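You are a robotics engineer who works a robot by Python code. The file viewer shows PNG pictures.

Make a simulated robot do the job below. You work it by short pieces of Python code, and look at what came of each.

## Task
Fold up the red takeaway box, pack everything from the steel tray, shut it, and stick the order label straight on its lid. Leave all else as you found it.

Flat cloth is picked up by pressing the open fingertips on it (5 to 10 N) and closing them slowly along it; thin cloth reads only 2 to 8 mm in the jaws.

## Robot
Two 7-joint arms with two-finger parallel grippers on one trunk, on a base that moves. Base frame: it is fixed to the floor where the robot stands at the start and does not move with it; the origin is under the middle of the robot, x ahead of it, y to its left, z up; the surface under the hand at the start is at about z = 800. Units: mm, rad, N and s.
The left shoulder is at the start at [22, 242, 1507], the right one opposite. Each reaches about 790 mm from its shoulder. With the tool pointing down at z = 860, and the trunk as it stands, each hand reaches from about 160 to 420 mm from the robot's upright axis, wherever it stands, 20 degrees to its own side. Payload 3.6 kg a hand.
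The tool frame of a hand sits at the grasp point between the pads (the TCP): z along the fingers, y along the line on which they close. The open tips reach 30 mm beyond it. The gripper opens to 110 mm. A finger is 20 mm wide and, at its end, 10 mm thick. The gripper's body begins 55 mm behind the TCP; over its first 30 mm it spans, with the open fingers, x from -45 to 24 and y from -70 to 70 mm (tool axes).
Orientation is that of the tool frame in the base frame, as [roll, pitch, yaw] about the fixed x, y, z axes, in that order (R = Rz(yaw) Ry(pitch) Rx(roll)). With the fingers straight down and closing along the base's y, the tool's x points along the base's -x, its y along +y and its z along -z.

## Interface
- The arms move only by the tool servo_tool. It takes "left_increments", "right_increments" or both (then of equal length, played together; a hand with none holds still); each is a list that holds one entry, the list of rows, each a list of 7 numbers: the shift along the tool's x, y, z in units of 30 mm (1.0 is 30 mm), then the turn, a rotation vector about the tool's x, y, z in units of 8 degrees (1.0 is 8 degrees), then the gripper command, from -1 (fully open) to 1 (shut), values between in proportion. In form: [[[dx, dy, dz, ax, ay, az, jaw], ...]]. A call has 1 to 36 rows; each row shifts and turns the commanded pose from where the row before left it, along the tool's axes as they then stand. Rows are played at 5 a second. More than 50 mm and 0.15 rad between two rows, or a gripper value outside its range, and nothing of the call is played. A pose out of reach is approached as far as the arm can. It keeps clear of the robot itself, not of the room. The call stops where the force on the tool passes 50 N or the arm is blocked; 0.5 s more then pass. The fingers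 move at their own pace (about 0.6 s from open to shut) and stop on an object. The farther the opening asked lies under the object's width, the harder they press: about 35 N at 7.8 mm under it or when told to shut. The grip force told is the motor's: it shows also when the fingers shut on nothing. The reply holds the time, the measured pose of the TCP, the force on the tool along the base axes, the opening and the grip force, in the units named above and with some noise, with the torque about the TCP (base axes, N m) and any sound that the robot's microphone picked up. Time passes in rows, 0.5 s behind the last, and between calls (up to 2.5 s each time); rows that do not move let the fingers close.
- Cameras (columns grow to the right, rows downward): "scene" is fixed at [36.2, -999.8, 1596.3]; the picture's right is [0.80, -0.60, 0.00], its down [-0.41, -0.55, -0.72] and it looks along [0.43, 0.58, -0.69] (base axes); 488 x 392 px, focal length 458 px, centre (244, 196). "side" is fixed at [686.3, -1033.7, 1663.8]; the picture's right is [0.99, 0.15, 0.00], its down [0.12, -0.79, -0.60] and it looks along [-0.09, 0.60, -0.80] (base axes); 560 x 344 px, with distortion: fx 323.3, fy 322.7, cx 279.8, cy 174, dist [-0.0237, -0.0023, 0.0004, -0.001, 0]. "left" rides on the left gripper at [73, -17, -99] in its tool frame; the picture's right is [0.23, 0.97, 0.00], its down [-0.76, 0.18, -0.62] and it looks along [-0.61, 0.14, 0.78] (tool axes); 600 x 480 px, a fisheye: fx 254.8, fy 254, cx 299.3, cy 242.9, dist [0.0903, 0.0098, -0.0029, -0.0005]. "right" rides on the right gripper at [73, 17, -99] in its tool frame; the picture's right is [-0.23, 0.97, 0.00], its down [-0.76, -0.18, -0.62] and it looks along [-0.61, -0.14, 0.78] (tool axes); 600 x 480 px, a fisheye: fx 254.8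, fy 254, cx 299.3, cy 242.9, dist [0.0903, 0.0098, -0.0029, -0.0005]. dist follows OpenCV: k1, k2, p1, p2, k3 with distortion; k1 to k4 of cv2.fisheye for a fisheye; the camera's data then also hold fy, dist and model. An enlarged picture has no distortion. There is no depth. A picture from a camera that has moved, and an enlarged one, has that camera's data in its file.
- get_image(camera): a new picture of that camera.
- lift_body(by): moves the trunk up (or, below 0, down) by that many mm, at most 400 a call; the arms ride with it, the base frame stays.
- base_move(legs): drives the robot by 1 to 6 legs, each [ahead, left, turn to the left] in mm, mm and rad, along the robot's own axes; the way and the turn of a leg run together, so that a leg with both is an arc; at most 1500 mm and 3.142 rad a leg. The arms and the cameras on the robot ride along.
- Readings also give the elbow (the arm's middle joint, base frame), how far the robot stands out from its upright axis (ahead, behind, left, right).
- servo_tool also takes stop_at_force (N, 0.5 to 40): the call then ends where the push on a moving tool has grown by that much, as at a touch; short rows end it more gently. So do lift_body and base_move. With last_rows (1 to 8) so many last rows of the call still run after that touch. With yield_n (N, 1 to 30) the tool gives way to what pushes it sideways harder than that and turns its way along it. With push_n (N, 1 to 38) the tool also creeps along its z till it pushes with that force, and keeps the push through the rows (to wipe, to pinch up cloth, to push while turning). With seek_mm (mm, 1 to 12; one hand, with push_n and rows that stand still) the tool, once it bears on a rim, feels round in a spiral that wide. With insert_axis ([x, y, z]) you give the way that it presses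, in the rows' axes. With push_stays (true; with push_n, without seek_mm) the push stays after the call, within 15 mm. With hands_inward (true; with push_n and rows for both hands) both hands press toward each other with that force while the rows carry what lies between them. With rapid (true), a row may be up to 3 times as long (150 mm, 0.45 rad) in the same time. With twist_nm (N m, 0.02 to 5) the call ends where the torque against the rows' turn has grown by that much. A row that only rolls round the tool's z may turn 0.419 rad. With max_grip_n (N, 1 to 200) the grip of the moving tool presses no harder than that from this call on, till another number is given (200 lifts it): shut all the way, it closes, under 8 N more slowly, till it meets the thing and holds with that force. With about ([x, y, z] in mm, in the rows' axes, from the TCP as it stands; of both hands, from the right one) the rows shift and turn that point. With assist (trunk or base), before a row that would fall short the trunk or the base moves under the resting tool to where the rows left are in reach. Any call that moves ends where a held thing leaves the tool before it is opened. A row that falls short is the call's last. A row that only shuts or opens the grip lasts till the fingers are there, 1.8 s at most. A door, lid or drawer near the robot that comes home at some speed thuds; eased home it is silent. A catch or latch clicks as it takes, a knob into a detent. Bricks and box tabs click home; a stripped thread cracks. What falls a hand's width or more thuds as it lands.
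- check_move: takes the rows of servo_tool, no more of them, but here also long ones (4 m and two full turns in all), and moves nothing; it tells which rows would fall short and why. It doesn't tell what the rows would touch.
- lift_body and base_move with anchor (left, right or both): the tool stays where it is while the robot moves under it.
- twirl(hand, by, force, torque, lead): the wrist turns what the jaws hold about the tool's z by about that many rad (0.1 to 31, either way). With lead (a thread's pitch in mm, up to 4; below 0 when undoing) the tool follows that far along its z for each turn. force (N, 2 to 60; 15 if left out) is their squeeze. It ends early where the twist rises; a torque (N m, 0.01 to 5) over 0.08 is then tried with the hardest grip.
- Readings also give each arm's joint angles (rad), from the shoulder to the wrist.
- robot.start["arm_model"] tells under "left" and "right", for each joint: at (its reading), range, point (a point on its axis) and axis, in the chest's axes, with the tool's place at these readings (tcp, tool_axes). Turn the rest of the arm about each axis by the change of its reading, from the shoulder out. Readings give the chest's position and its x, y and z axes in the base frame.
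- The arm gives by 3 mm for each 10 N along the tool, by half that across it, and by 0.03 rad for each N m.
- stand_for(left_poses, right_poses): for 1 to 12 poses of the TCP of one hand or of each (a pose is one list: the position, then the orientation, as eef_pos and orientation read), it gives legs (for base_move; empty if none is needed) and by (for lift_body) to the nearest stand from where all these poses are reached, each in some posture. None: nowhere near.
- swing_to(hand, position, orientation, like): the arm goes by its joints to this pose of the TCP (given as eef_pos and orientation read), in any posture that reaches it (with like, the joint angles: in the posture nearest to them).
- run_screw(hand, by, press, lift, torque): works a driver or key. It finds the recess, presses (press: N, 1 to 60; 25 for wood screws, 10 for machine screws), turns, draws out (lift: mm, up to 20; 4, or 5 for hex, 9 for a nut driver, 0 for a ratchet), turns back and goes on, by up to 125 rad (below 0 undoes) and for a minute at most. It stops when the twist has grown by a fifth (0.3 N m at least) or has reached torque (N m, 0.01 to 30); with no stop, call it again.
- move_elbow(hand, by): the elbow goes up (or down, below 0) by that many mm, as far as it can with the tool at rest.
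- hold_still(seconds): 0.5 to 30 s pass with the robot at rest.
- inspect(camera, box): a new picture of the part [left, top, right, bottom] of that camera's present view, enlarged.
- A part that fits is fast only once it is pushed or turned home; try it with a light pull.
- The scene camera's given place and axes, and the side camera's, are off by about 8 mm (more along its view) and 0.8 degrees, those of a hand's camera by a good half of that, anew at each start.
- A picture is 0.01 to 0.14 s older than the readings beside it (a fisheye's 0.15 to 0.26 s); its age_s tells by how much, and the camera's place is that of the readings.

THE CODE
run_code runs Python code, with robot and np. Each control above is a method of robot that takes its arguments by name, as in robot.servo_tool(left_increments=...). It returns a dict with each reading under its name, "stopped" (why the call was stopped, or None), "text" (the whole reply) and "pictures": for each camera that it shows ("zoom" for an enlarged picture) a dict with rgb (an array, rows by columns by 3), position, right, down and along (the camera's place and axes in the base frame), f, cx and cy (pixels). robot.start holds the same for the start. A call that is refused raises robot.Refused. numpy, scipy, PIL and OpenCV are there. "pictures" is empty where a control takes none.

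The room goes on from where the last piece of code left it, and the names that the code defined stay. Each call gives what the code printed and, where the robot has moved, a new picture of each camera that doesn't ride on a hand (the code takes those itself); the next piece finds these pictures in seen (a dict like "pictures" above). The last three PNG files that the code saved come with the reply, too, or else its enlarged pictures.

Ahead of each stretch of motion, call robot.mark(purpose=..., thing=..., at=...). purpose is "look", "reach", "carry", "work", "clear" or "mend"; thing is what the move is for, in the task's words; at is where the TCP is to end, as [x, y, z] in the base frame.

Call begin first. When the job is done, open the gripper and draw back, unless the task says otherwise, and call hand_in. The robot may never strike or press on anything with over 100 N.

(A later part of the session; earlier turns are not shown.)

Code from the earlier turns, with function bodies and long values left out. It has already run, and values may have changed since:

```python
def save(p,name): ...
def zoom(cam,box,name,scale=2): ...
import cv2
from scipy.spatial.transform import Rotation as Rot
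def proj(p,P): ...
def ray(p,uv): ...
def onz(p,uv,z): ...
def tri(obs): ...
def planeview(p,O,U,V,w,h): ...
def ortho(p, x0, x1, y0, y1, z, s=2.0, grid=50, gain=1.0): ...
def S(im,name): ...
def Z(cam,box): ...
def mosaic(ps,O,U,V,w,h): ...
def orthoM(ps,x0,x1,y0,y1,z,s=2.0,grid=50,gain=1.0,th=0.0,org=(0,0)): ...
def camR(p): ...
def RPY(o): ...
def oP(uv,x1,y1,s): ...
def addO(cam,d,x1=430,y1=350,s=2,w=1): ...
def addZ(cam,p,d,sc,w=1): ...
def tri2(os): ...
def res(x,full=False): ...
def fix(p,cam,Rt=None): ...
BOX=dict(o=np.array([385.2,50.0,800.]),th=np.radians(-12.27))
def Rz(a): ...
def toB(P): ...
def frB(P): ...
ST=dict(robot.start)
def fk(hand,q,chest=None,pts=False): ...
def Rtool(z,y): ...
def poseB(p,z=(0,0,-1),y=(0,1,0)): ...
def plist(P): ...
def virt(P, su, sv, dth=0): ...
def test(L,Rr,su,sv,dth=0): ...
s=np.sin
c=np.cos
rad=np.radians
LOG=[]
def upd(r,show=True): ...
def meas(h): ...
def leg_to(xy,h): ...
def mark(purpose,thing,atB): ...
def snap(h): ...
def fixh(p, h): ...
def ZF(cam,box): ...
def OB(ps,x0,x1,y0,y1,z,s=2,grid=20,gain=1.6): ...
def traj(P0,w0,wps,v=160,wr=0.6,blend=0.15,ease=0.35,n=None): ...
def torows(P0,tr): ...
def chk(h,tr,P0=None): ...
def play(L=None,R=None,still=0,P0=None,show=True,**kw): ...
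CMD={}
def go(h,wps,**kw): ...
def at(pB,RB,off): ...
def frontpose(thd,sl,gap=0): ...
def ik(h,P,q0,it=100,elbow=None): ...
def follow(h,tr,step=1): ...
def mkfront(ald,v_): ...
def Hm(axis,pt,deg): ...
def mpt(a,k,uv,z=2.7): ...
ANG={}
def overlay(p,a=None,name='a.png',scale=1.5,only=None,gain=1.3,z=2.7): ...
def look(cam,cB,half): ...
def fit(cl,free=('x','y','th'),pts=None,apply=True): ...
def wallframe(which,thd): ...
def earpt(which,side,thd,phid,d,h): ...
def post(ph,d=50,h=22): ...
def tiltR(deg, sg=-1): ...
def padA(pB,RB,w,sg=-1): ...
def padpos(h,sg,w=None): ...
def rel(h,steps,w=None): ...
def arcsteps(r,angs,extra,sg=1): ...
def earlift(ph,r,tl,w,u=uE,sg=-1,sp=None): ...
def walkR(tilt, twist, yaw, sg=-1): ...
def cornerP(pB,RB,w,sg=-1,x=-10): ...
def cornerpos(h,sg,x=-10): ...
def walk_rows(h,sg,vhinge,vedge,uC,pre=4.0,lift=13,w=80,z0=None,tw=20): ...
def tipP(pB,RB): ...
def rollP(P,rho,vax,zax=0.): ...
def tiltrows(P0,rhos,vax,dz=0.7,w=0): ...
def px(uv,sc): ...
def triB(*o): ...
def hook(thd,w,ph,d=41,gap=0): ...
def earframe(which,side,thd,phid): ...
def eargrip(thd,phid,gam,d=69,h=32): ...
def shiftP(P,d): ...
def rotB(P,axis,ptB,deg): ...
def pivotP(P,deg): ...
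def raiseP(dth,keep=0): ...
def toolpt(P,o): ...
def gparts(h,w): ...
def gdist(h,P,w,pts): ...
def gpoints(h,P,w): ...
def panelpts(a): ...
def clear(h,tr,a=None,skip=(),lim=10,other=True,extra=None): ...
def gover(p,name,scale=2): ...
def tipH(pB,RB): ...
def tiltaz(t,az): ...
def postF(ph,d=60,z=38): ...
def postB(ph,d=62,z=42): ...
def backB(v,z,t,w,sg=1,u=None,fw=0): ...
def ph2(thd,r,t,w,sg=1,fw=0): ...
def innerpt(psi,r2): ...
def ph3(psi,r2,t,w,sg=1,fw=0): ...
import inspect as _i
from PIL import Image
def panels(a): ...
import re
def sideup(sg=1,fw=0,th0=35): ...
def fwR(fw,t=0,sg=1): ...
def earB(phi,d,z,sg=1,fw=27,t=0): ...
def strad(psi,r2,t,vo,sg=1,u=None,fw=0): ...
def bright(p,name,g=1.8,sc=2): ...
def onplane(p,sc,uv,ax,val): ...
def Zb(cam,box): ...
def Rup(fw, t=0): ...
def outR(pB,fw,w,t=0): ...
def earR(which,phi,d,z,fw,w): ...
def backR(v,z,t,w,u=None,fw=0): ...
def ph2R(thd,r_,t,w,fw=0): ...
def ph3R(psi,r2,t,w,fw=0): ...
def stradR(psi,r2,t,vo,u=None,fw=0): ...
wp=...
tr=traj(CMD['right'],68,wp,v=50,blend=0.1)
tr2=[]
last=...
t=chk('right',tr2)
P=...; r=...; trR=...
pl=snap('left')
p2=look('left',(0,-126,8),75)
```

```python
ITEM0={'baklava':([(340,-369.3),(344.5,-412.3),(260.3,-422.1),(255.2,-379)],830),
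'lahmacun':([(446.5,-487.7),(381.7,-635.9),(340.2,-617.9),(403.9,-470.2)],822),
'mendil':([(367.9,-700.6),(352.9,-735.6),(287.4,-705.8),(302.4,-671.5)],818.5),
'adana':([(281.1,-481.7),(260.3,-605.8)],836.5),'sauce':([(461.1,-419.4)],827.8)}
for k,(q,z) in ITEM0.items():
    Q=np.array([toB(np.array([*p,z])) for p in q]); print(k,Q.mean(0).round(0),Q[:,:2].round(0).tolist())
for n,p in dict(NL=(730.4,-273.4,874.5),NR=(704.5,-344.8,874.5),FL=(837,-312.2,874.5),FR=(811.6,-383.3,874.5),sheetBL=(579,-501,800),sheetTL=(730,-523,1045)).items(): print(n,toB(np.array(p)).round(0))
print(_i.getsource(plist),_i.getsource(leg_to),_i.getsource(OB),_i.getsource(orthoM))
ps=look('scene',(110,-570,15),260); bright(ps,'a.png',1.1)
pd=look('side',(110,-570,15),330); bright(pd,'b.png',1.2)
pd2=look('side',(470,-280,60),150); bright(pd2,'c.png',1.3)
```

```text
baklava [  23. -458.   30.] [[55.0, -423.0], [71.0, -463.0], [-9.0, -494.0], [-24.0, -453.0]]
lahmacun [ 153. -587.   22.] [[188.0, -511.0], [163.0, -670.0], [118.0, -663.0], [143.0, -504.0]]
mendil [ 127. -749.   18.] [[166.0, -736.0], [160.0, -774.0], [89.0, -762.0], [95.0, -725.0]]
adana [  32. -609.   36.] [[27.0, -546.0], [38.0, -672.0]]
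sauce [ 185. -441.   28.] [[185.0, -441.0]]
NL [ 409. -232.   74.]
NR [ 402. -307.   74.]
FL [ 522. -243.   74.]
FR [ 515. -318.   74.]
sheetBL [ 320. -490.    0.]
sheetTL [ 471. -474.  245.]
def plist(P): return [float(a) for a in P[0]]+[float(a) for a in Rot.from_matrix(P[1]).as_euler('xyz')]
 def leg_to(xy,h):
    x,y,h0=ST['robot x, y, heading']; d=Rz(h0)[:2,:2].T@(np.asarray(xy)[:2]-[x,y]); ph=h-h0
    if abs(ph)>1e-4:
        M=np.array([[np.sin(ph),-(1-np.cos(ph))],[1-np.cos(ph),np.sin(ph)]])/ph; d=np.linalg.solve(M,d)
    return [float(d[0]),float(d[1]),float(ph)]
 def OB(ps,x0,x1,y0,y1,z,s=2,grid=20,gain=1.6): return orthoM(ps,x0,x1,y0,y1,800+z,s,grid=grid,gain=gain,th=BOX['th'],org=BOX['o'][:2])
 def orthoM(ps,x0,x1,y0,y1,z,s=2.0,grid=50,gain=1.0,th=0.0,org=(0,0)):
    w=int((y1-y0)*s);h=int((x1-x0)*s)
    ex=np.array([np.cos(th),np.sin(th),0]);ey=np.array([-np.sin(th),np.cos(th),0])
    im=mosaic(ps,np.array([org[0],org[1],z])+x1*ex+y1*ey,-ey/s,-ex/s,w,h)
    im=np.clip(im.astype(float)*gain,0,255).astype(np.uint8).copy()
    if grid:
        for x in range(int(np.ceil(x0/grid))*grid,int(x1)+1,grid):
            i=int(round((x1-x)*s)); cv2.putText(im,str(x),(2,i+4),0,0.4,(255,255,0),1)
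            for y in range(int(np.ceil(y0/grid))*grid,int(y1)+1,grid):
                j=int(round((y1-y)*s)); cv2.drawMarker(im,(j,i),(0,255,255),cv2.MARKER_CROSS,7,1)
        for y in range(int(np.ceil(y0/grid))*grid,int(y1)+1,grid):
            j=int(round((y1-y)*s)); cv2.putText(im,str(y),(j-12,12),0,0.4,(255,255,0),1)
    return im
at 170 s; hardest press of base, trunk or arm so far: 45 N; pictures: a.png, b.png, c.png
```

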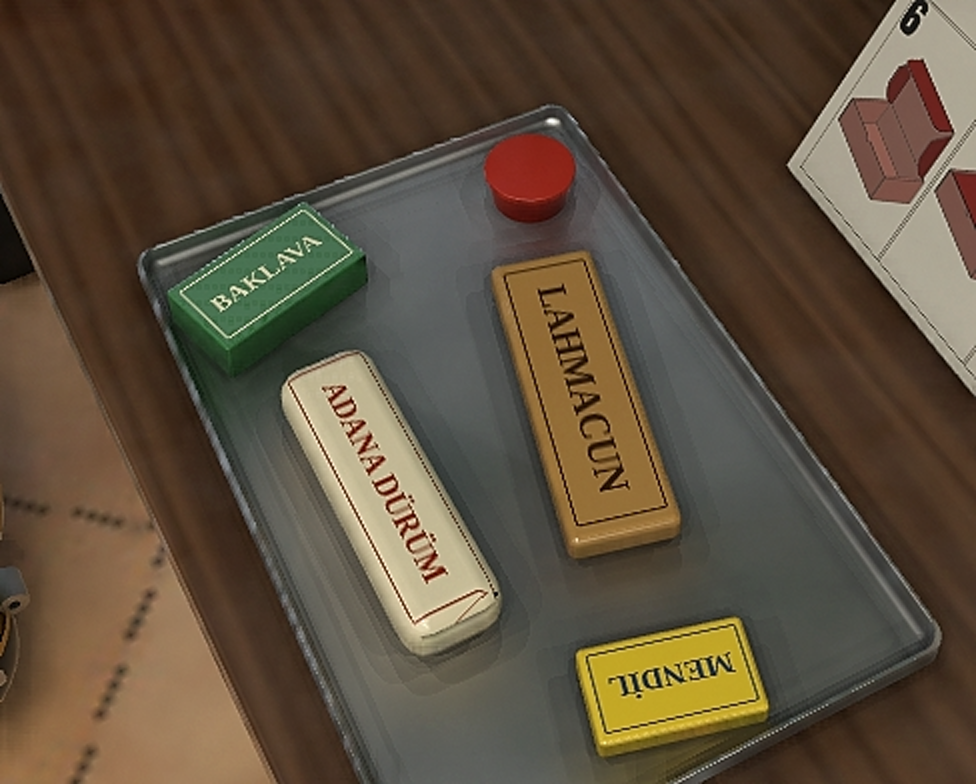

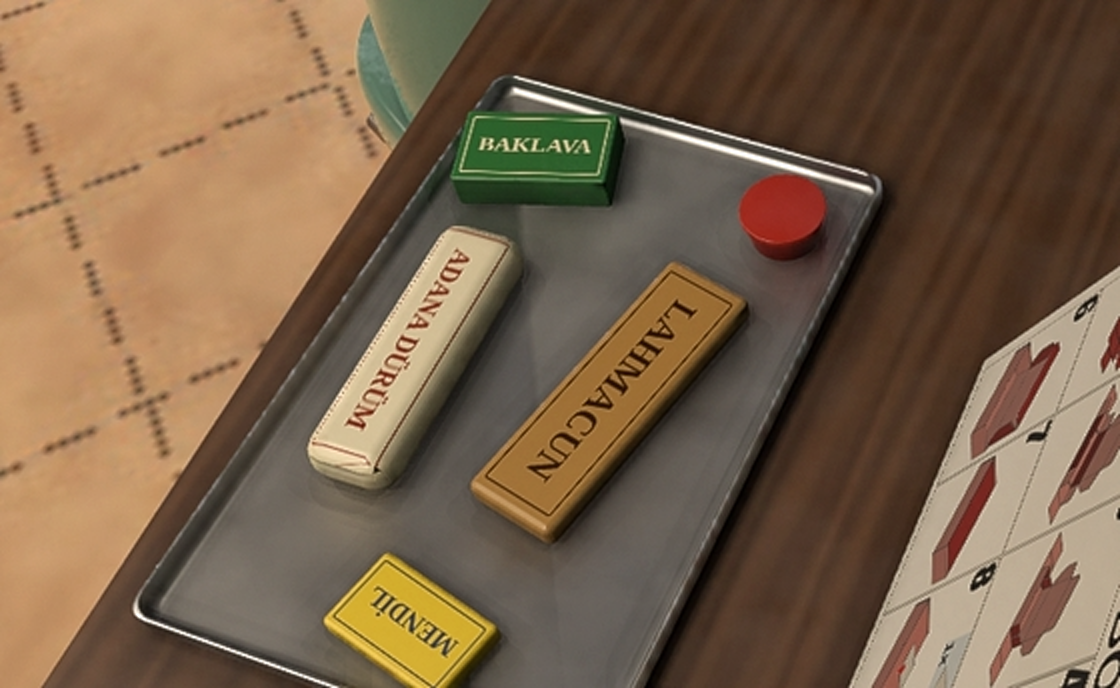

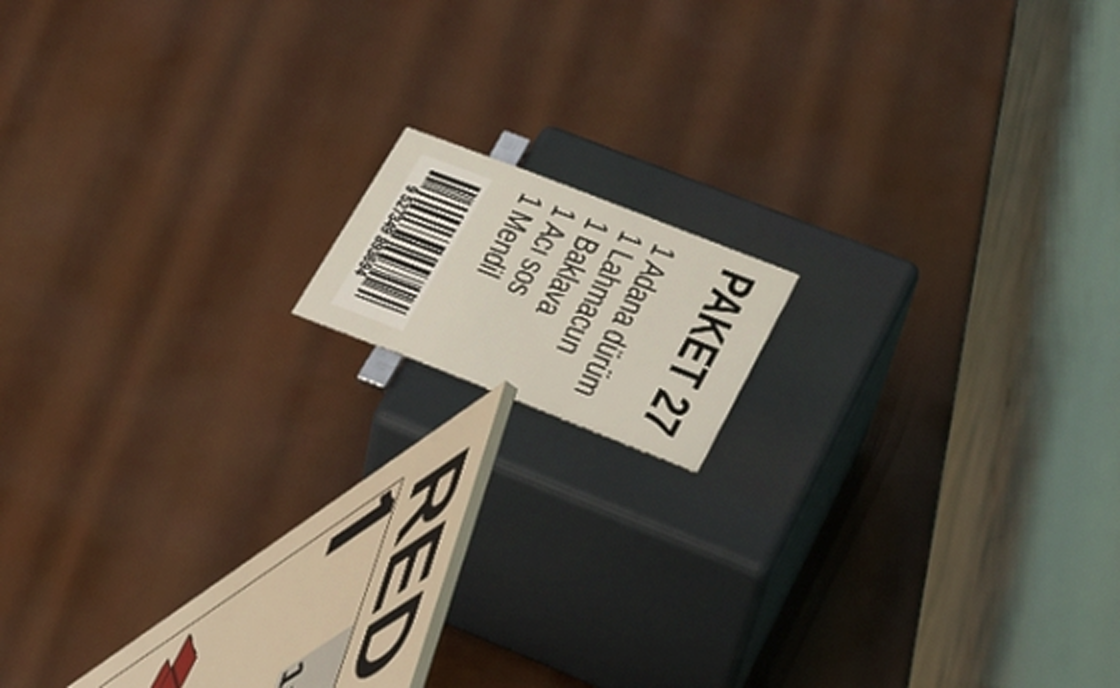

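```python
def orth2(c,half,z,name=None,s_=3):
    a=look('scene',(c[0],c[1],z),half*1.5); b=look('side',(c[0],c[1],z),half*1.9)
    A=OB([a],c[0]-half,c[0]+half,c[1]-half,c[1]+half,z,s_,20,1.1); B=OB([b],c[0]-half,c[0]+half,c[1]-half,c[1]+half,z,s_,20,1.2)
    im=np.hstack([A,B])
    if name: S(im,name)
    return im
S(np.vstack([orth2((32,-609),100,36.5),orth2((153,-587),100,22)]),'a.png')
S(np.vstack([orth2((23,-458),65,30,s_=4.5),orth2((127,-749),65,18.5,s_=4.5)]),'b.png')
S(orth2((185,-441),65,27.8,s_=4.5),'c.png')
```

```text
at 170 s; hardest press of base, trunk or arm so far: 45 N; pictures: a.png, b.png, c.png
```

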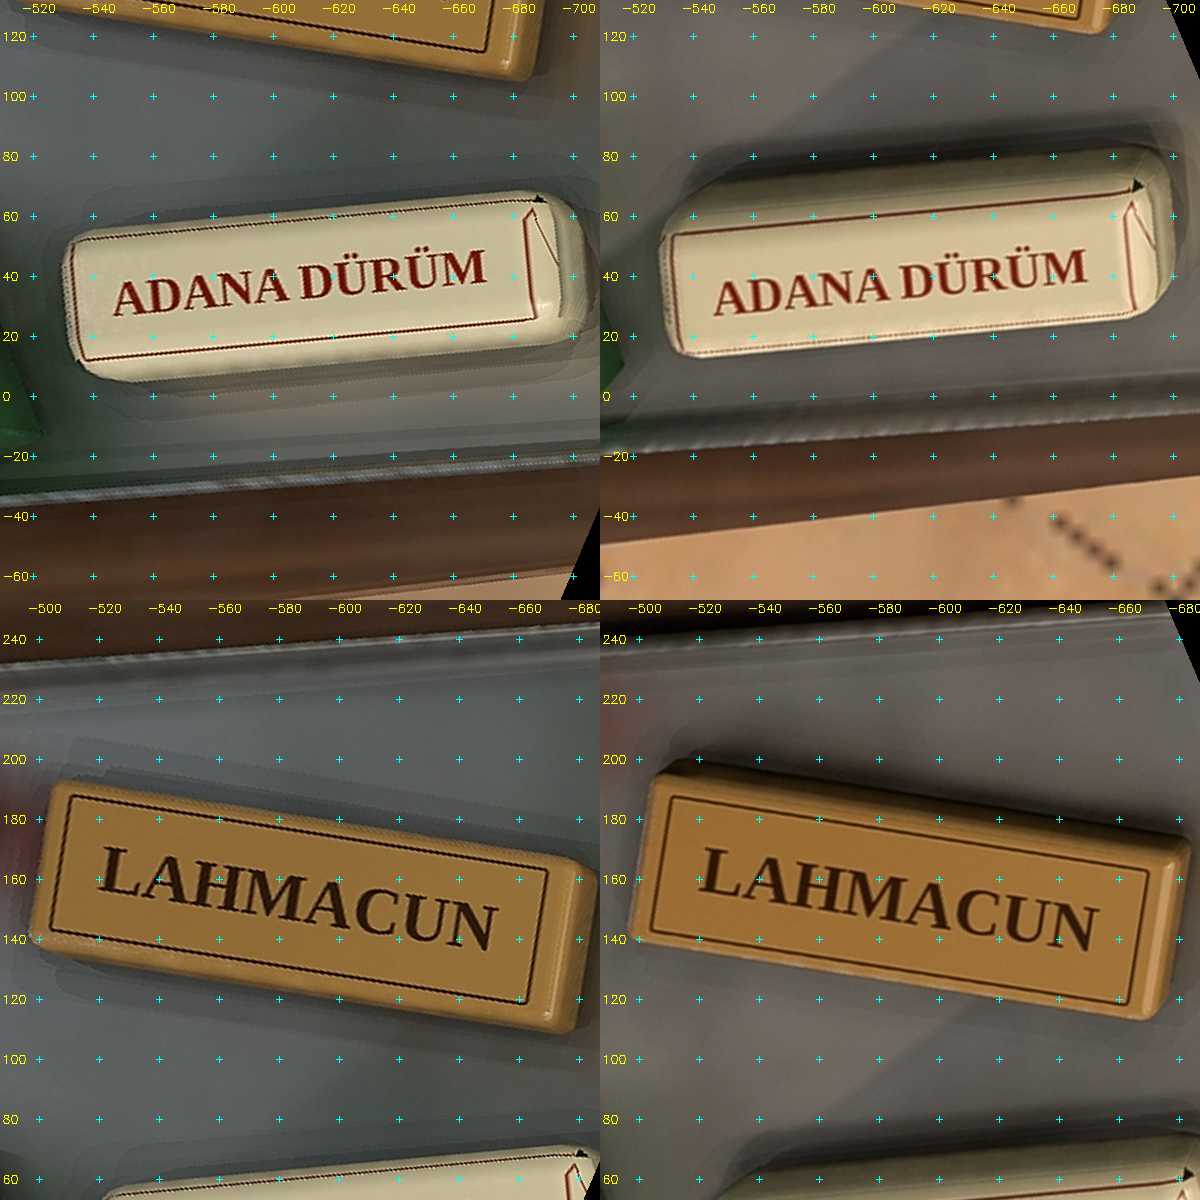

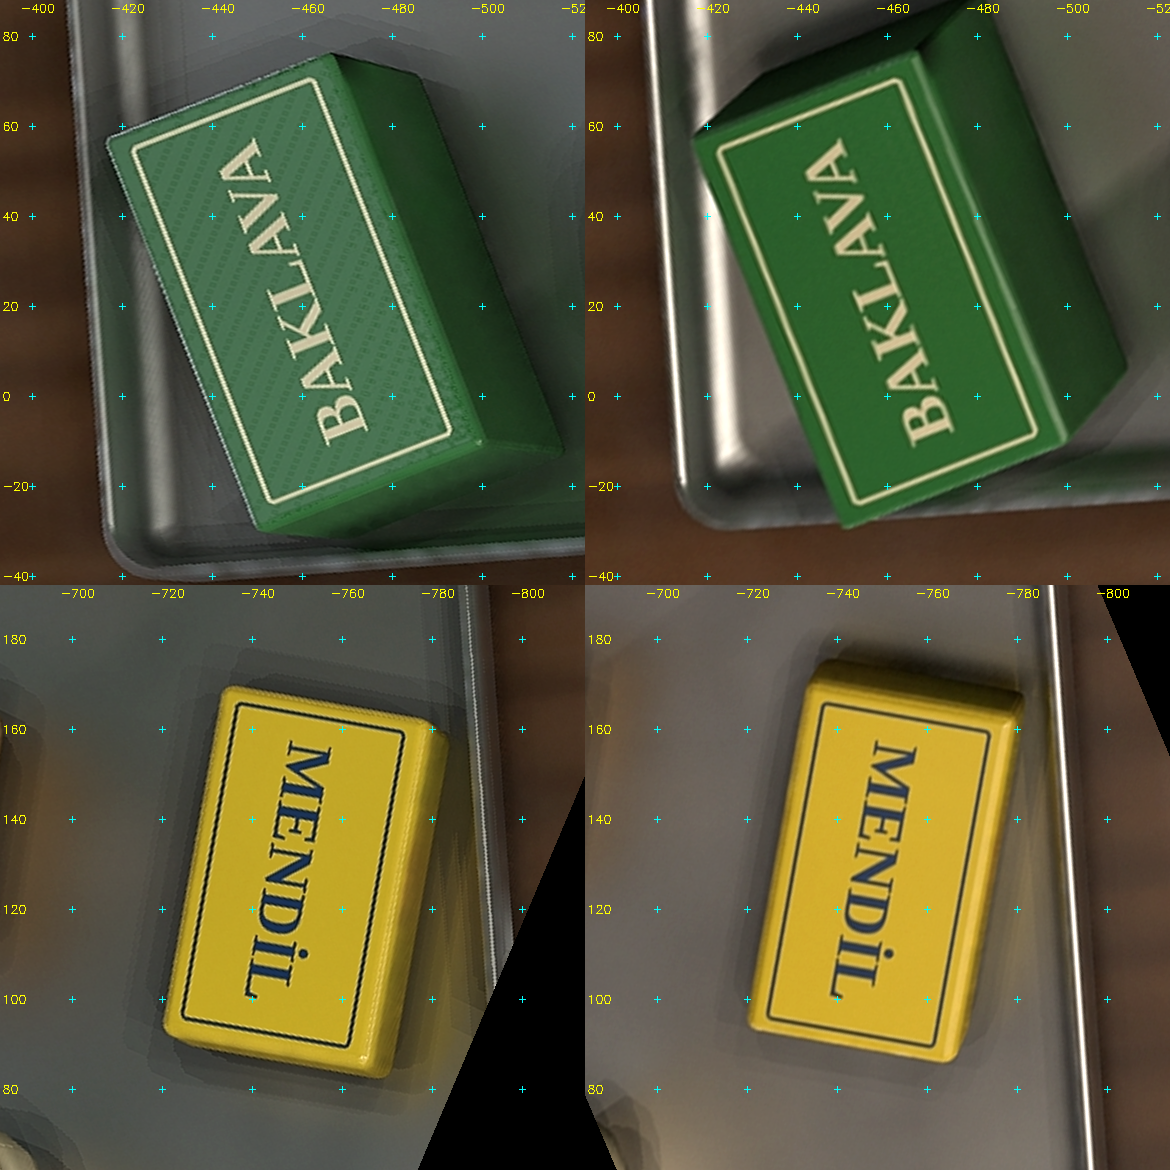

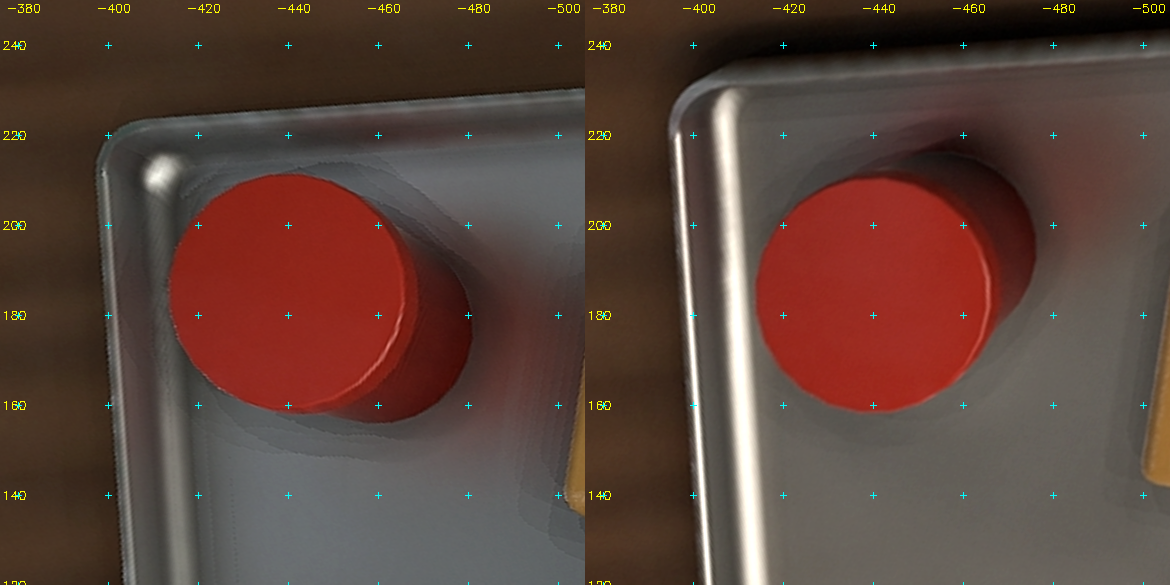

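```python
FA=dict(o=BOX['o'].copy(),th=BOX['th'])
def frA(p): return Rz(FA['th'])@np.asarray(p,float)+FA['o']
def toA(p): return Rz(FA['th']).T@(np.asarray(p,float)-FA['o'])
ITEM={'lahmacun':dict(c=(153,-586.5),yaw=-8.9,W=55,L=173,top=22),'adana':dict(c=(39.5,-611),yaw=5.3,W=49,L=165,top=36.5),
      'sauce':dict(c=(185,-440),yaw=0,W=52.5,L=52.5,top=27.8),'mendil':dict(c=(127.3,-749),yaw=-9.7,W=78,L=45,top=18.5),'baklava':dict(c=(23,-457.5),yaw=-69,W=53,L=93,top=30)}
def Rg(g,fw=0):
    # tool down, camera toward heading g (deg)
    R_=Rz(rad(g))@Rtool((0,0,-1),(0,-1,0))
    return Rot.from_euler('y',-rad(fw)).as_matrix()@R_
def PA(pA,RA): return (frA(pA),Rz(FA['th'])@RA)
def lidf(al,H=(93,84)):
    a=rad(al); return np.array([H[0],0,H[1]]),np.array([-c(a),0,s(a)]),np.array([-s(a),0,-c(a)])
def Rzx(z,x): z=np.asarray(z,float);x=np.asarray(x,float); return np.stack([x,np.cross(z,x),z],1)
def dustP(sg,phi,al,eta=55,s0=122,d0=60,H=(93,84)):
    o,es,n=lidf(al,H); ev=np.array([0,sg,0.]); ed=ev*c(rad(phi))+n*s(rad(phi)); e=rad(eta)
    return (o+es*s0+ev*122+ed*d0,Rzx(-(ed*c(e)+es*s(e)),-ed*s(e)+es*c(e)))
def tuckP(sg,phi,al,eta=45,d0=62,v0=98,H=(93,84)):
    o,es,n=lidf(al,H); ev=np.array([0,sg,0.]); et=es*c(rad(phi))+n*s(rad(phi)); e=rad(eta)
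    return (o+es*169.5+ev*v0+et*d0,Rzx(-(et*c(e)+ev*s(e)),et*s(e)-ev*c(e)))
def inA(PB,C): return PA(np.asarray(PB[0],float)+[C[0],C[1],0],PB[1])
def sets(C):
    pack=[PA((*ITEM[k]['c'],38),Rg(90+ITEM[k]['yaw'])) for k in ITEM]+[inA(((33,-15,38),Rg(90)),C),inA(((-39,-27,40),Rg(90)),C),inA(((-39,85,45),Rg(90)),C),inA(((-39,-27,72),Rg(0)),C),inA(((33,25,60),Rg(90)),C),inA(((-20,-100,170),Rg(90)),C)]
    lidR=[inA(dustP(-1,f,a),C) for f,a in((0,99),(45,99),(92,95),(92,60))]
    lidL=[inA(dustP(1,f,a),C) for f,a in((0,99),(45,99),(92,95),(92,60))]+[inA(tuckP(1,f,99),C) for f in(0,50,105)]
    return pack,lidL,lidR
C=(50,-150)
pack,lidL,lidR=sets(C)
for su,sv in((-300,-200),(-340,-200),(-380,-170)):
    print(su,sv,'pack',test(None,pack,su,sv)); print('    lid',test(lidL,lidR,su,sv))
```

```text
-300 -200 pack legs: [[-75.0, 0.0, 0.0]] by: -300.0
    lid legs: [[0.0, 75.0, 0.0]] by: 0.0
-340 -200 pack legs: [] by: -200.0
    lid legs: [[75.0, 0.0, 0.0]] by: 100.0
-380 -170 pack legs: [[75.0, 0.0, 0.0]] by: -200.0
    lid legs: [[75.0, 0.0, 0.0]] by: 0.0
at 170 s; hardest press of base, trunk or arm so far: 45 N; pictures: scene, side
```

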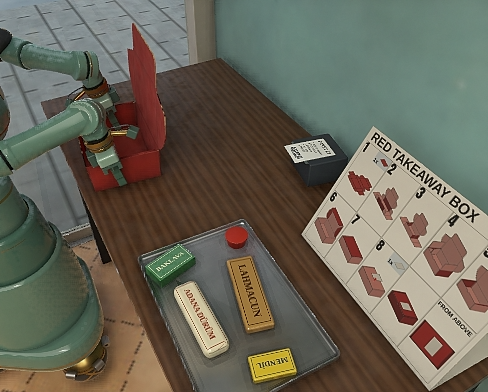

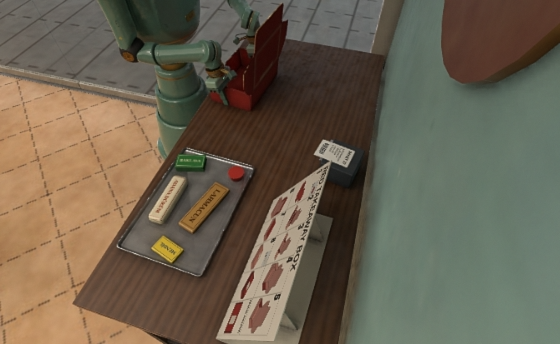

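```python
names=list(ITEM)+['pl lah','pl ada','pl sauce','pl men','pl bak','carry']
import itertools
def short(t): return t.replace('legs: ','').replace('by: ','').replace('.0','')
for su,sv,dth in((-290,-215,0),(-270,-215,0.15)):
    print(su,sv,dth)
    for n,P in zip(names,pack): print('   ',n,short(test(None,[P],su,sv,dth)))
su,sv=-290,-200
for n,P in zip(['d0','d45','d92','d92/60','t0','t50','t105'],lidL): print('L',n,short(test([P],None,su,sv)))
for n,P in zip(['d0','d45','d92','d92/60'],lidR): print('R',n,short(test(None,[P],su,sv)))
for t in LOG:
    if t and 'chest position' in t:
        x=re.search(r'chest position: (\[.*?\])',t)[1]; y=re.search(r'robot x, y, heading: (\[.*?\])',t)[1]; z=re.search(r'trunk travel left \(down, up\): (\[.*?\])',t)[1]
        key=(round(eval(z)[0]/20))
        if key!=globals().get('_k'): print(x,y,z)
        _k=key
```

```text
-290 -215 0
    lahmacun [] -100
    adana [] 0
    sauce [] -100
    mendil [] -200
    baklava [] 0
    pl lah [[0, 0, 0.262]] 0
    pl ada [[75, 0, 0]] 0
    pl sauce [[0, 150, 0]] 0
    pl men [[0, 75, 0]] 0
    pl bak [] -200
    carry [] 0
-270 -215 0.15
    lahmacun [] 0
    adana [] 0
    sauce [] 0
    mendil [] -100
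    baklava [] 0
    pl lah [[0, 75, 0]] 0
    pl ada [] 0
    pl sauce [] -200
    pl men [] 0
    pl bak [[0, 75, 0]] 0
    carry [] 0
L d0 [] 0
L d45 [] 0
L d92 [] 0
L d92/60 [] 0
L t0 [] 0
L t50 [] 0
L t105 [] 0
R d0 [] 0
R d45 [] 0
R d92 [] 0
R d92/60 [] 100
[33.5, 171.9, 1505.5] [28.9, 173.7, -0.213] [-620.0, 143.0]
[37.0, 173.5, 1443.3] [28.8, 173.5, -0.212] [-556.0, 207.0]
[51.0, 170.6, 1316.7] [28.8, 173.5, -0.212] [-431.0, 332.0]
at 170 s; hardest press of base, trunk or arm so far: 45 N; pictures: scene, side
```

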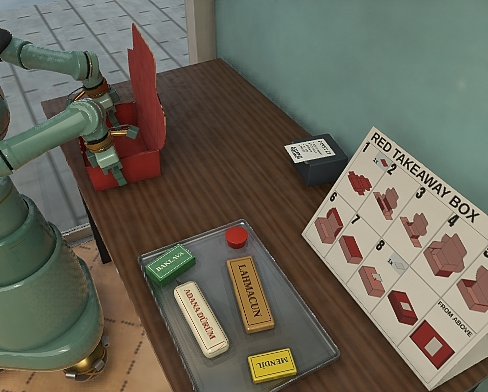

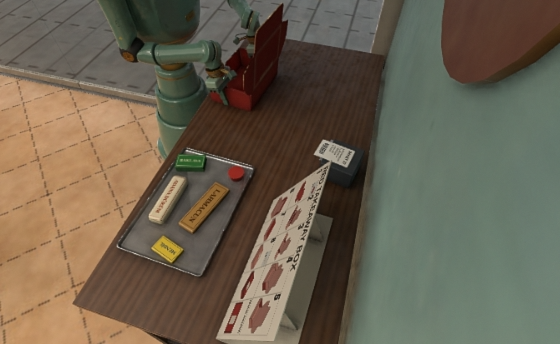

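```python
def virtA(P,su,sv,dth=0,by=0):
    o=frA((su,sv,0));o[2]=0; Rs=Rz(FA['th']+dth)
    x,y,h=ST['robot x, y, heading']
    return (Rz(h)@Rs.T@(P[0]-o)+np.array([x,y,0])-np.array([0,0,by]),Rz(h)@Rs.T@P[1])
def rob(p):
    x,y,h=ST['robot x, y, heading']; return (Rz(h).T@(np.asarray(p)-[x,y,800])).round(0)
def ikA(h,P,su,sv,dth=0,by=0,q0=None,elbow=None,n=''):
    V=virtA(P,su,sv,dth,by); q,e,ea,Pt=ik(h,V,q0 if q0 is not None else ST[h+'_joint angles'],it=200,elbow=elbow)
    print('  ',n,q.round(2),round(e,1),round(ea,2),'elb',rob(Pt[3]),'wr',rob(Pt[5]),'d',round(np.linalg.norm(Pt[5]-Pt[1])));return q
for n,P in zip(names,pack): ikA('right',P,-290,-215,n=n)
for g in (90,45,0,-45,-90,-180):
    print(g,[short(test(None,[inA((p,Rg(g)),C)],-290,-215)) for p in((33,-15,38),(-39,85,45))])
```

```text
   lahmacun [ 0.35  0.36 -0.05  1.3   2.86  1.95 -2.1 ] 0.0 0.0 elb [ 155. -347.  248.] wr [ 443. -371.  228.] d 513
   adana [-0.04  0.39  0.14  1.71  2.86  2.03 -2.42] 0.0 0.0 elb [  42. -362.  231.] wr [ 329. -396.  228.] d 438
   sauce [ 0.49  0.22 -0.39  1.24  2.86  1.93 -1.91] 0.0 0.0 elb [ 195. -296.  252.] wr [ 475. -225.  228.] d 522
   mendil [ 0.44  0.47  0.31  0.96  2.86  1.81 -2.47] 0.0 0.0 elb [ 171. -389.  276.] wr [ 417. -534.  228.] d 559
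   baklava [-0.06  0.28 -0.22  1.89  2.66  2.12 -0.8 ] 0.0 0.0 elb [  34. -319.  216.] wr [ 313. -242.  228.] d 398
   pl lah [ 0.46 -0.17 -0.85  1.2   2.7   1.95 -1.35] 0.0 0.0 elb [ 179. -164.  248.] wr [373.  50. 228.] d 528
   pl ada [ 0.3  -0.06 -0.95  1.51  2.59  2.1  -1.32] 0.0 0.0 elb [ 132. -197.  222.] wr [301.  38. 230.] d 478
   pl sauce [ 0.4  -0.4  -0.98  1.06  2.6   1.92 -1.16] 0.1 0.0 elb [150. -96. 263.] wr [301. 150. 235.] d 548
   pl men [ 0.04 -0.34 -0.59  1.61  2.05  2.22 -0.24] 0.0 0.0 elb [  61. -120.  230.] wr [301.  38. 262.] d 459
   pl bak [ 0.51 -0.28 -0.86  1.12  2.66  1.99 -1.33] 0.0 0.0 elb [ 187. -132.  264.] wr [373.  90. 250.] d 539
   carry [ 0.59  0.22 -1.02  1.97  2.63  2.68 -1.48] 0.0 0.0 elb [ 212. -284.  260.] wr [320. -35. 360.] d 381
90 ['[[0, 0, 0.262]] 0', '[[0, 150, 0]] 0']
45 ['[[0, 0, 0.262]] 0', '[[75, 75, 0]] 0']
0 ['[[0, 0, 0.262]] 0', '[[75, 75, 0]] 0']
-45 ['[] -200', '[[75, 75, 0]] 0']
-90 ['[[0, 0, 0.262]] 0', '[[75, 75, 0]] 0']
-180 ['[[0, 0, 0.262]] 0', '[[75, 75, 0]] 0']
at 170 s; hardest press of base, trunk or arm so far: 45 N; pictures: scene, side
```

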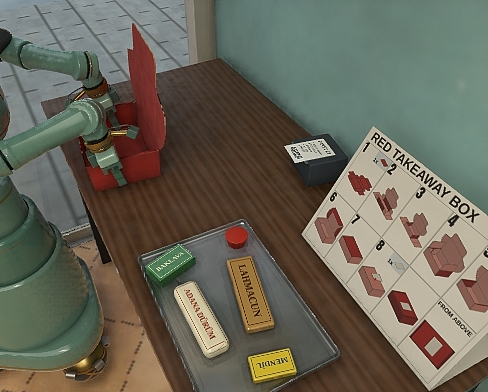

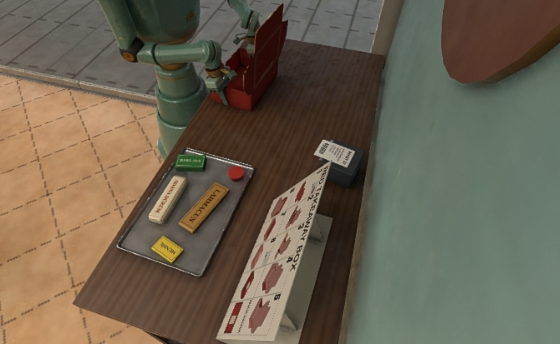

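```python
FT=dict(o=FA['o'].copy(),th=rad(-8.1))
def frT(p): return Rz(FT['th'])@np.asarray(p,float)+FT['o']
def toT(p): return Rz(FT['th']).T@(np.asarray(p,float)-FT['o'])
p=ZF('scene',[0,150,300,392]); im=np.clip(np.asarray(p['rgb']).astype(float)*1.3,0,255).astype(np.uint8); im=cv2.resize(im,None,fx=2,fy=2)
bx=frT((-304,-175,-800))
for zz in (0,150):
  for a in np.linspace(0,2*np.pi,120):
    q=(proj(p,bx+[291*c(a),291*s(a),zz])+.5)*2
    if np.all(np.abs(q)<3000): cv2.circle(im,tuple(q.astype(int).tolist()),1,(0,255,255),-1)
S(im,'a.png'); print(bx, toT(np.array([28.8,173.4,800])))
pr=snap('right'); Image.fromarray(pr['rgb']).resize((1200,960),Image.LANCZOS).save('b.png')
pd=robot.get_image(camera='side')['pictures']['side']; bright(pd,'c.png',1.3)
```

```text
[ 67.025 -76.606   0.   ] [-377.07    67.126    0.   ]
at 170 s; hardest press of base, trunk or arm so far: 45 N; pictures: a.png, b.png, c.png
```

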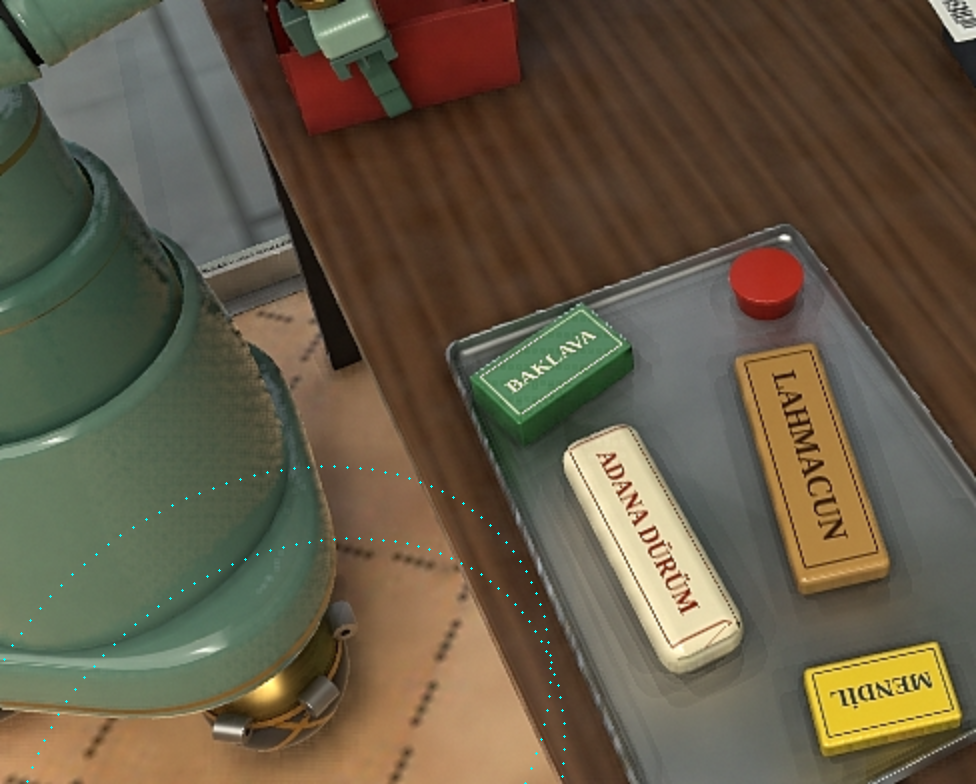

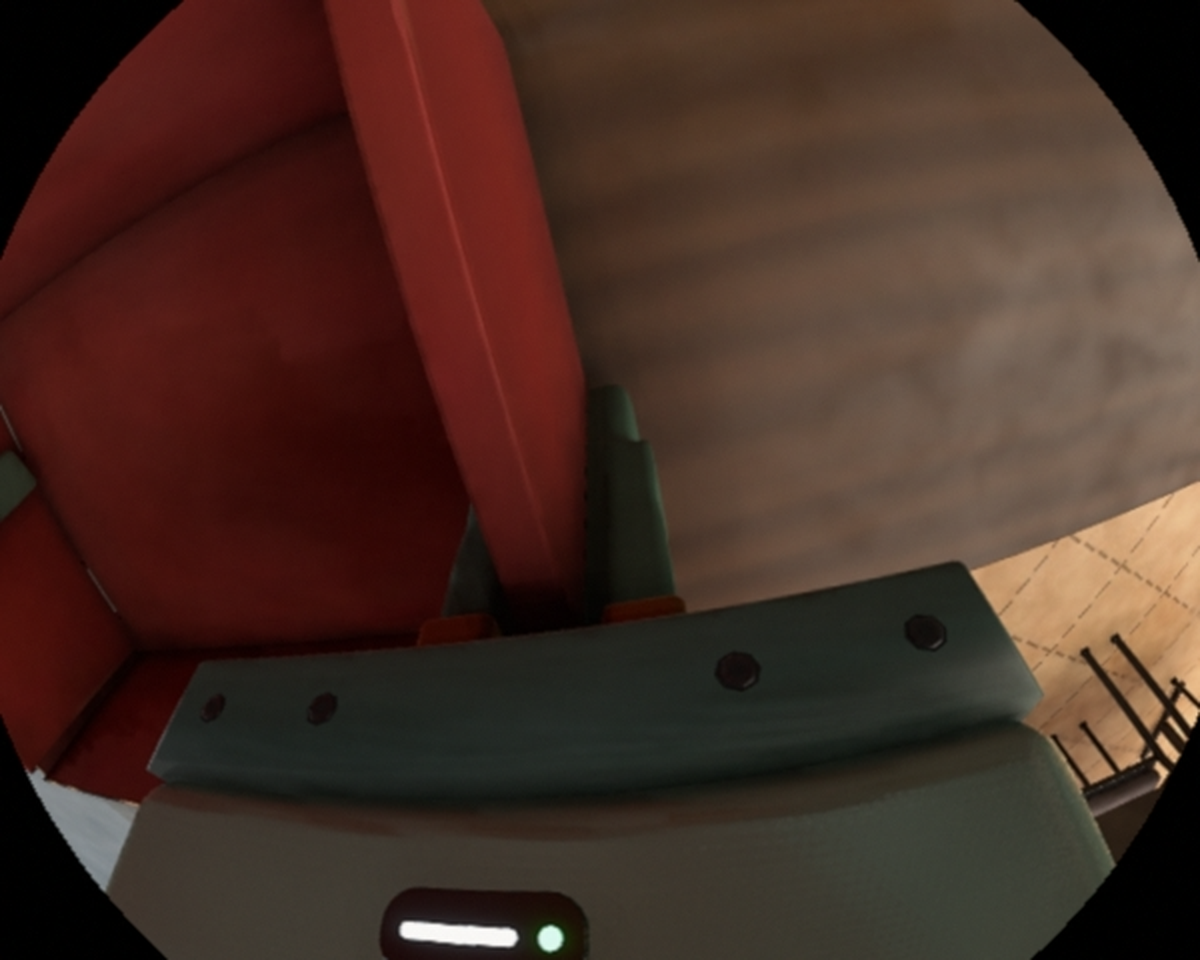

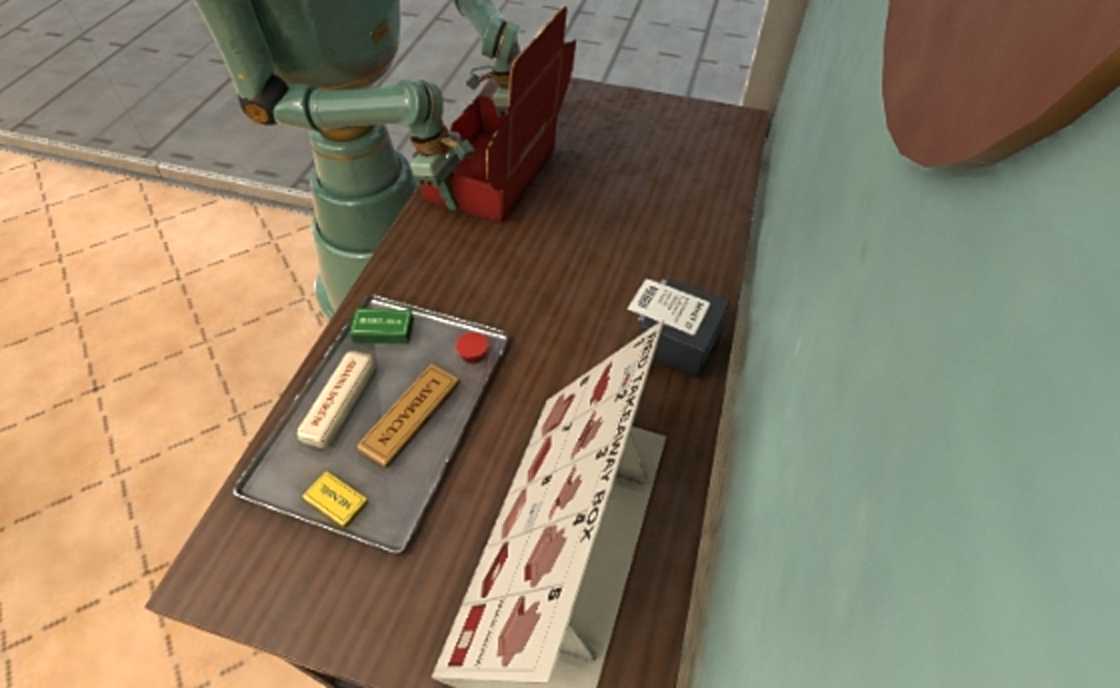

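```python
robot.mark(purpose='carry',thing='folded box, next to the tray',at=[float(a) for a in frT((10,-280,40))])
PL=meas('left'); PR=meas('right')
# the box's pose in the left hand's frame
BinL=(PL[1].T@(BOX['o']-PL[0]),PL[1].T@Rz(BOX['th']))
r=play(L=traj(PL,0,[(shiftP(PL,(0,0,26)),0)],v=60),R=traj(PR,0,[(shiftP(PR,(0,0,30)),0)],v=69))
if not r['stopped']:
    leg=leg_to(frT((-304,-175,0))[:2],FT['th']); print(leg)
    r=upd(robot.base_move(legs=[leg]))
    print(r['robot x, y, heading'],toT(np.array([*r['robot x, y, heading'][:2],800])))
PL=meas('left'); o=PL[0]+PL[1]@BinL[0]; Rb_=PL[1]@BinL[1]
print('box',toT(o),np.degrees(Rot.from_matrix(Rb_).as_euler('xyz')))
```

```text
t 171.4 stopped: None
  > left joints allow a turn about the tool's z of: [4.887, -1.571]
  > right joints allow a turn about the tool's z of: [0.0, -3.316]
  > hardest press of base, trunk or arm so far: 45 N
  > stops so far: 1
  left B [ 22.3 131.   63.6] z [ 0.252 -0.002 -0.968] y [0.013 1.    0.002] F [-0.8  0.8  0.9] w 9.0 g 34.5
  right B [ -19.8 -128.2   65.6] z [ 0.229 -0.002 -0.973] y [-0.    -1.     0.002] F [ 0.8 -1.9 -1.4] w 9.7 g 7.5
   left err [ 0.9 -1.2 -1. ]
   right err [-0.7  1.3 -3.6]
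[81.60726243318723, -239.54378937958126, 0.0706283305884593]
t 173.3 stopped: None
  > hardest press of base, trunk or arm so far: 45 N
  > stops so far: 1
  left B [111.9 -78.6  65.3] z [ 0.253  0.015 -0.967] y [-0.058  0.998  0.001] F [-0.9  1.3 -0.7] w 9.0 g 35.0
  right B [  88.8 -340.7   64.6] z [ 0.23   0.012 -0.973] y [ 0.065 -0.998  0.003] F [ 0.3 -0.5 -0.9] w 9.7 g 7.6
[68.6, -84.1, -0.137] [-301.385 -182.197    0.   ]
box [  74.742 -221.771   26.899] [ -0.169  -0.515 -10.983]
at 173 s; hardest press of base, trunk or arm so far: 45 N; pictures: scene, side
```

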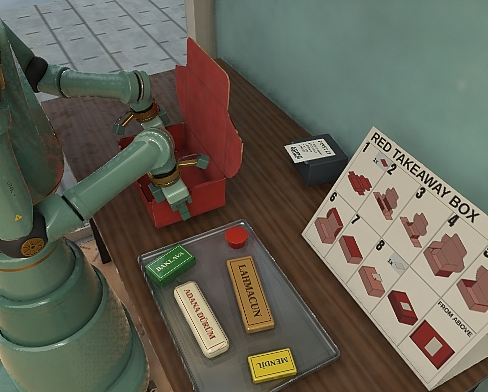

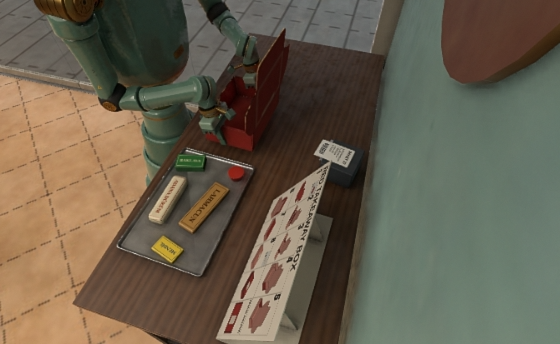

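```python
PL=meas('left'); PR=meas('right'); B0=(o,Rb_)
def rigid(Bt,P): return (Bt[0]+Bt[1]@B0[1].T@(P[0]-B0[0]),Bt[1]@B0[1].T@P[1])
RT=Rz(FT['th'])
trB=traj(B0,0,[((frT((33,-157,14)),RT),0),((frT((30,-152,-2.5)),RT),0,40)],v=110,blend=0.12)
trL=[rigid(t,PL)+(0,) for t in trB]; trR=[rigid(t,PR)+(0,) for t in trB]
robot.mark(purpose='carry',thing='folded box, next to the tray',at=[float(a) for a in trR[-1][0]])
t1=chk('left',trL); t2=chk('right',trR)
if 'every row' in t1 and 'every row' in t2:
    BOX['o']=frT((30,-152,0)); BOX['th']=FT['th']
    r=play(L=trL,R=trR)
    PL=meas('left'); o2=PL[0]+PL[1]@BinL[0]; R2=PL[1]@BinL[1]
    print('box',toT(o2),np.degrees(Rot.from_matrix(R2).as_euler('xyz')))
    pr=snap('right'); overlay(pr,name='a.png',scale=2)
    pd=look('side',(30,-30,120),330); overlay(pd,name='b.png',scale=2,only=['lid','dR','dL','tuck','back','front','oR'])
```

```text
left 8 rows: every row is in reach
right 8 rows: every row is in reach
t 175.2 stopped: None
  > left joints allow a turn about the tool's z of: [5.411, -2.094]
  > right joints allow a turn about the tool's z of: [0.0, -3.491]
  > hardest press of base, trunk or arm so far: 45 N
  > stops so far: 1
  left B [ 21.5 131.2  38.3] z [ 0.243 -0.    -0.97 ] y [0.003 1.    0.001] F [-0.9  1.5  7.1] w 9.0 g 35.2
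  right B [ -18.6 -130.5   38.5] z [ 0.218 -0.002 -0.976] y [ 0.002 -1.     0.003] F [ 0.  -3.8  7. ] w 9.7 g 7.9
   left err [ 0.2 -0.9  2.2]
   right err [-0.6 -2.6  3.5]
box [  30.178 -153.075    0.127] [-0.166  0.115 -8.061]
at 175 s; hardest press of base, trunk or arm so far: 45 N; pictures: scene, side, a.png, b.png
```

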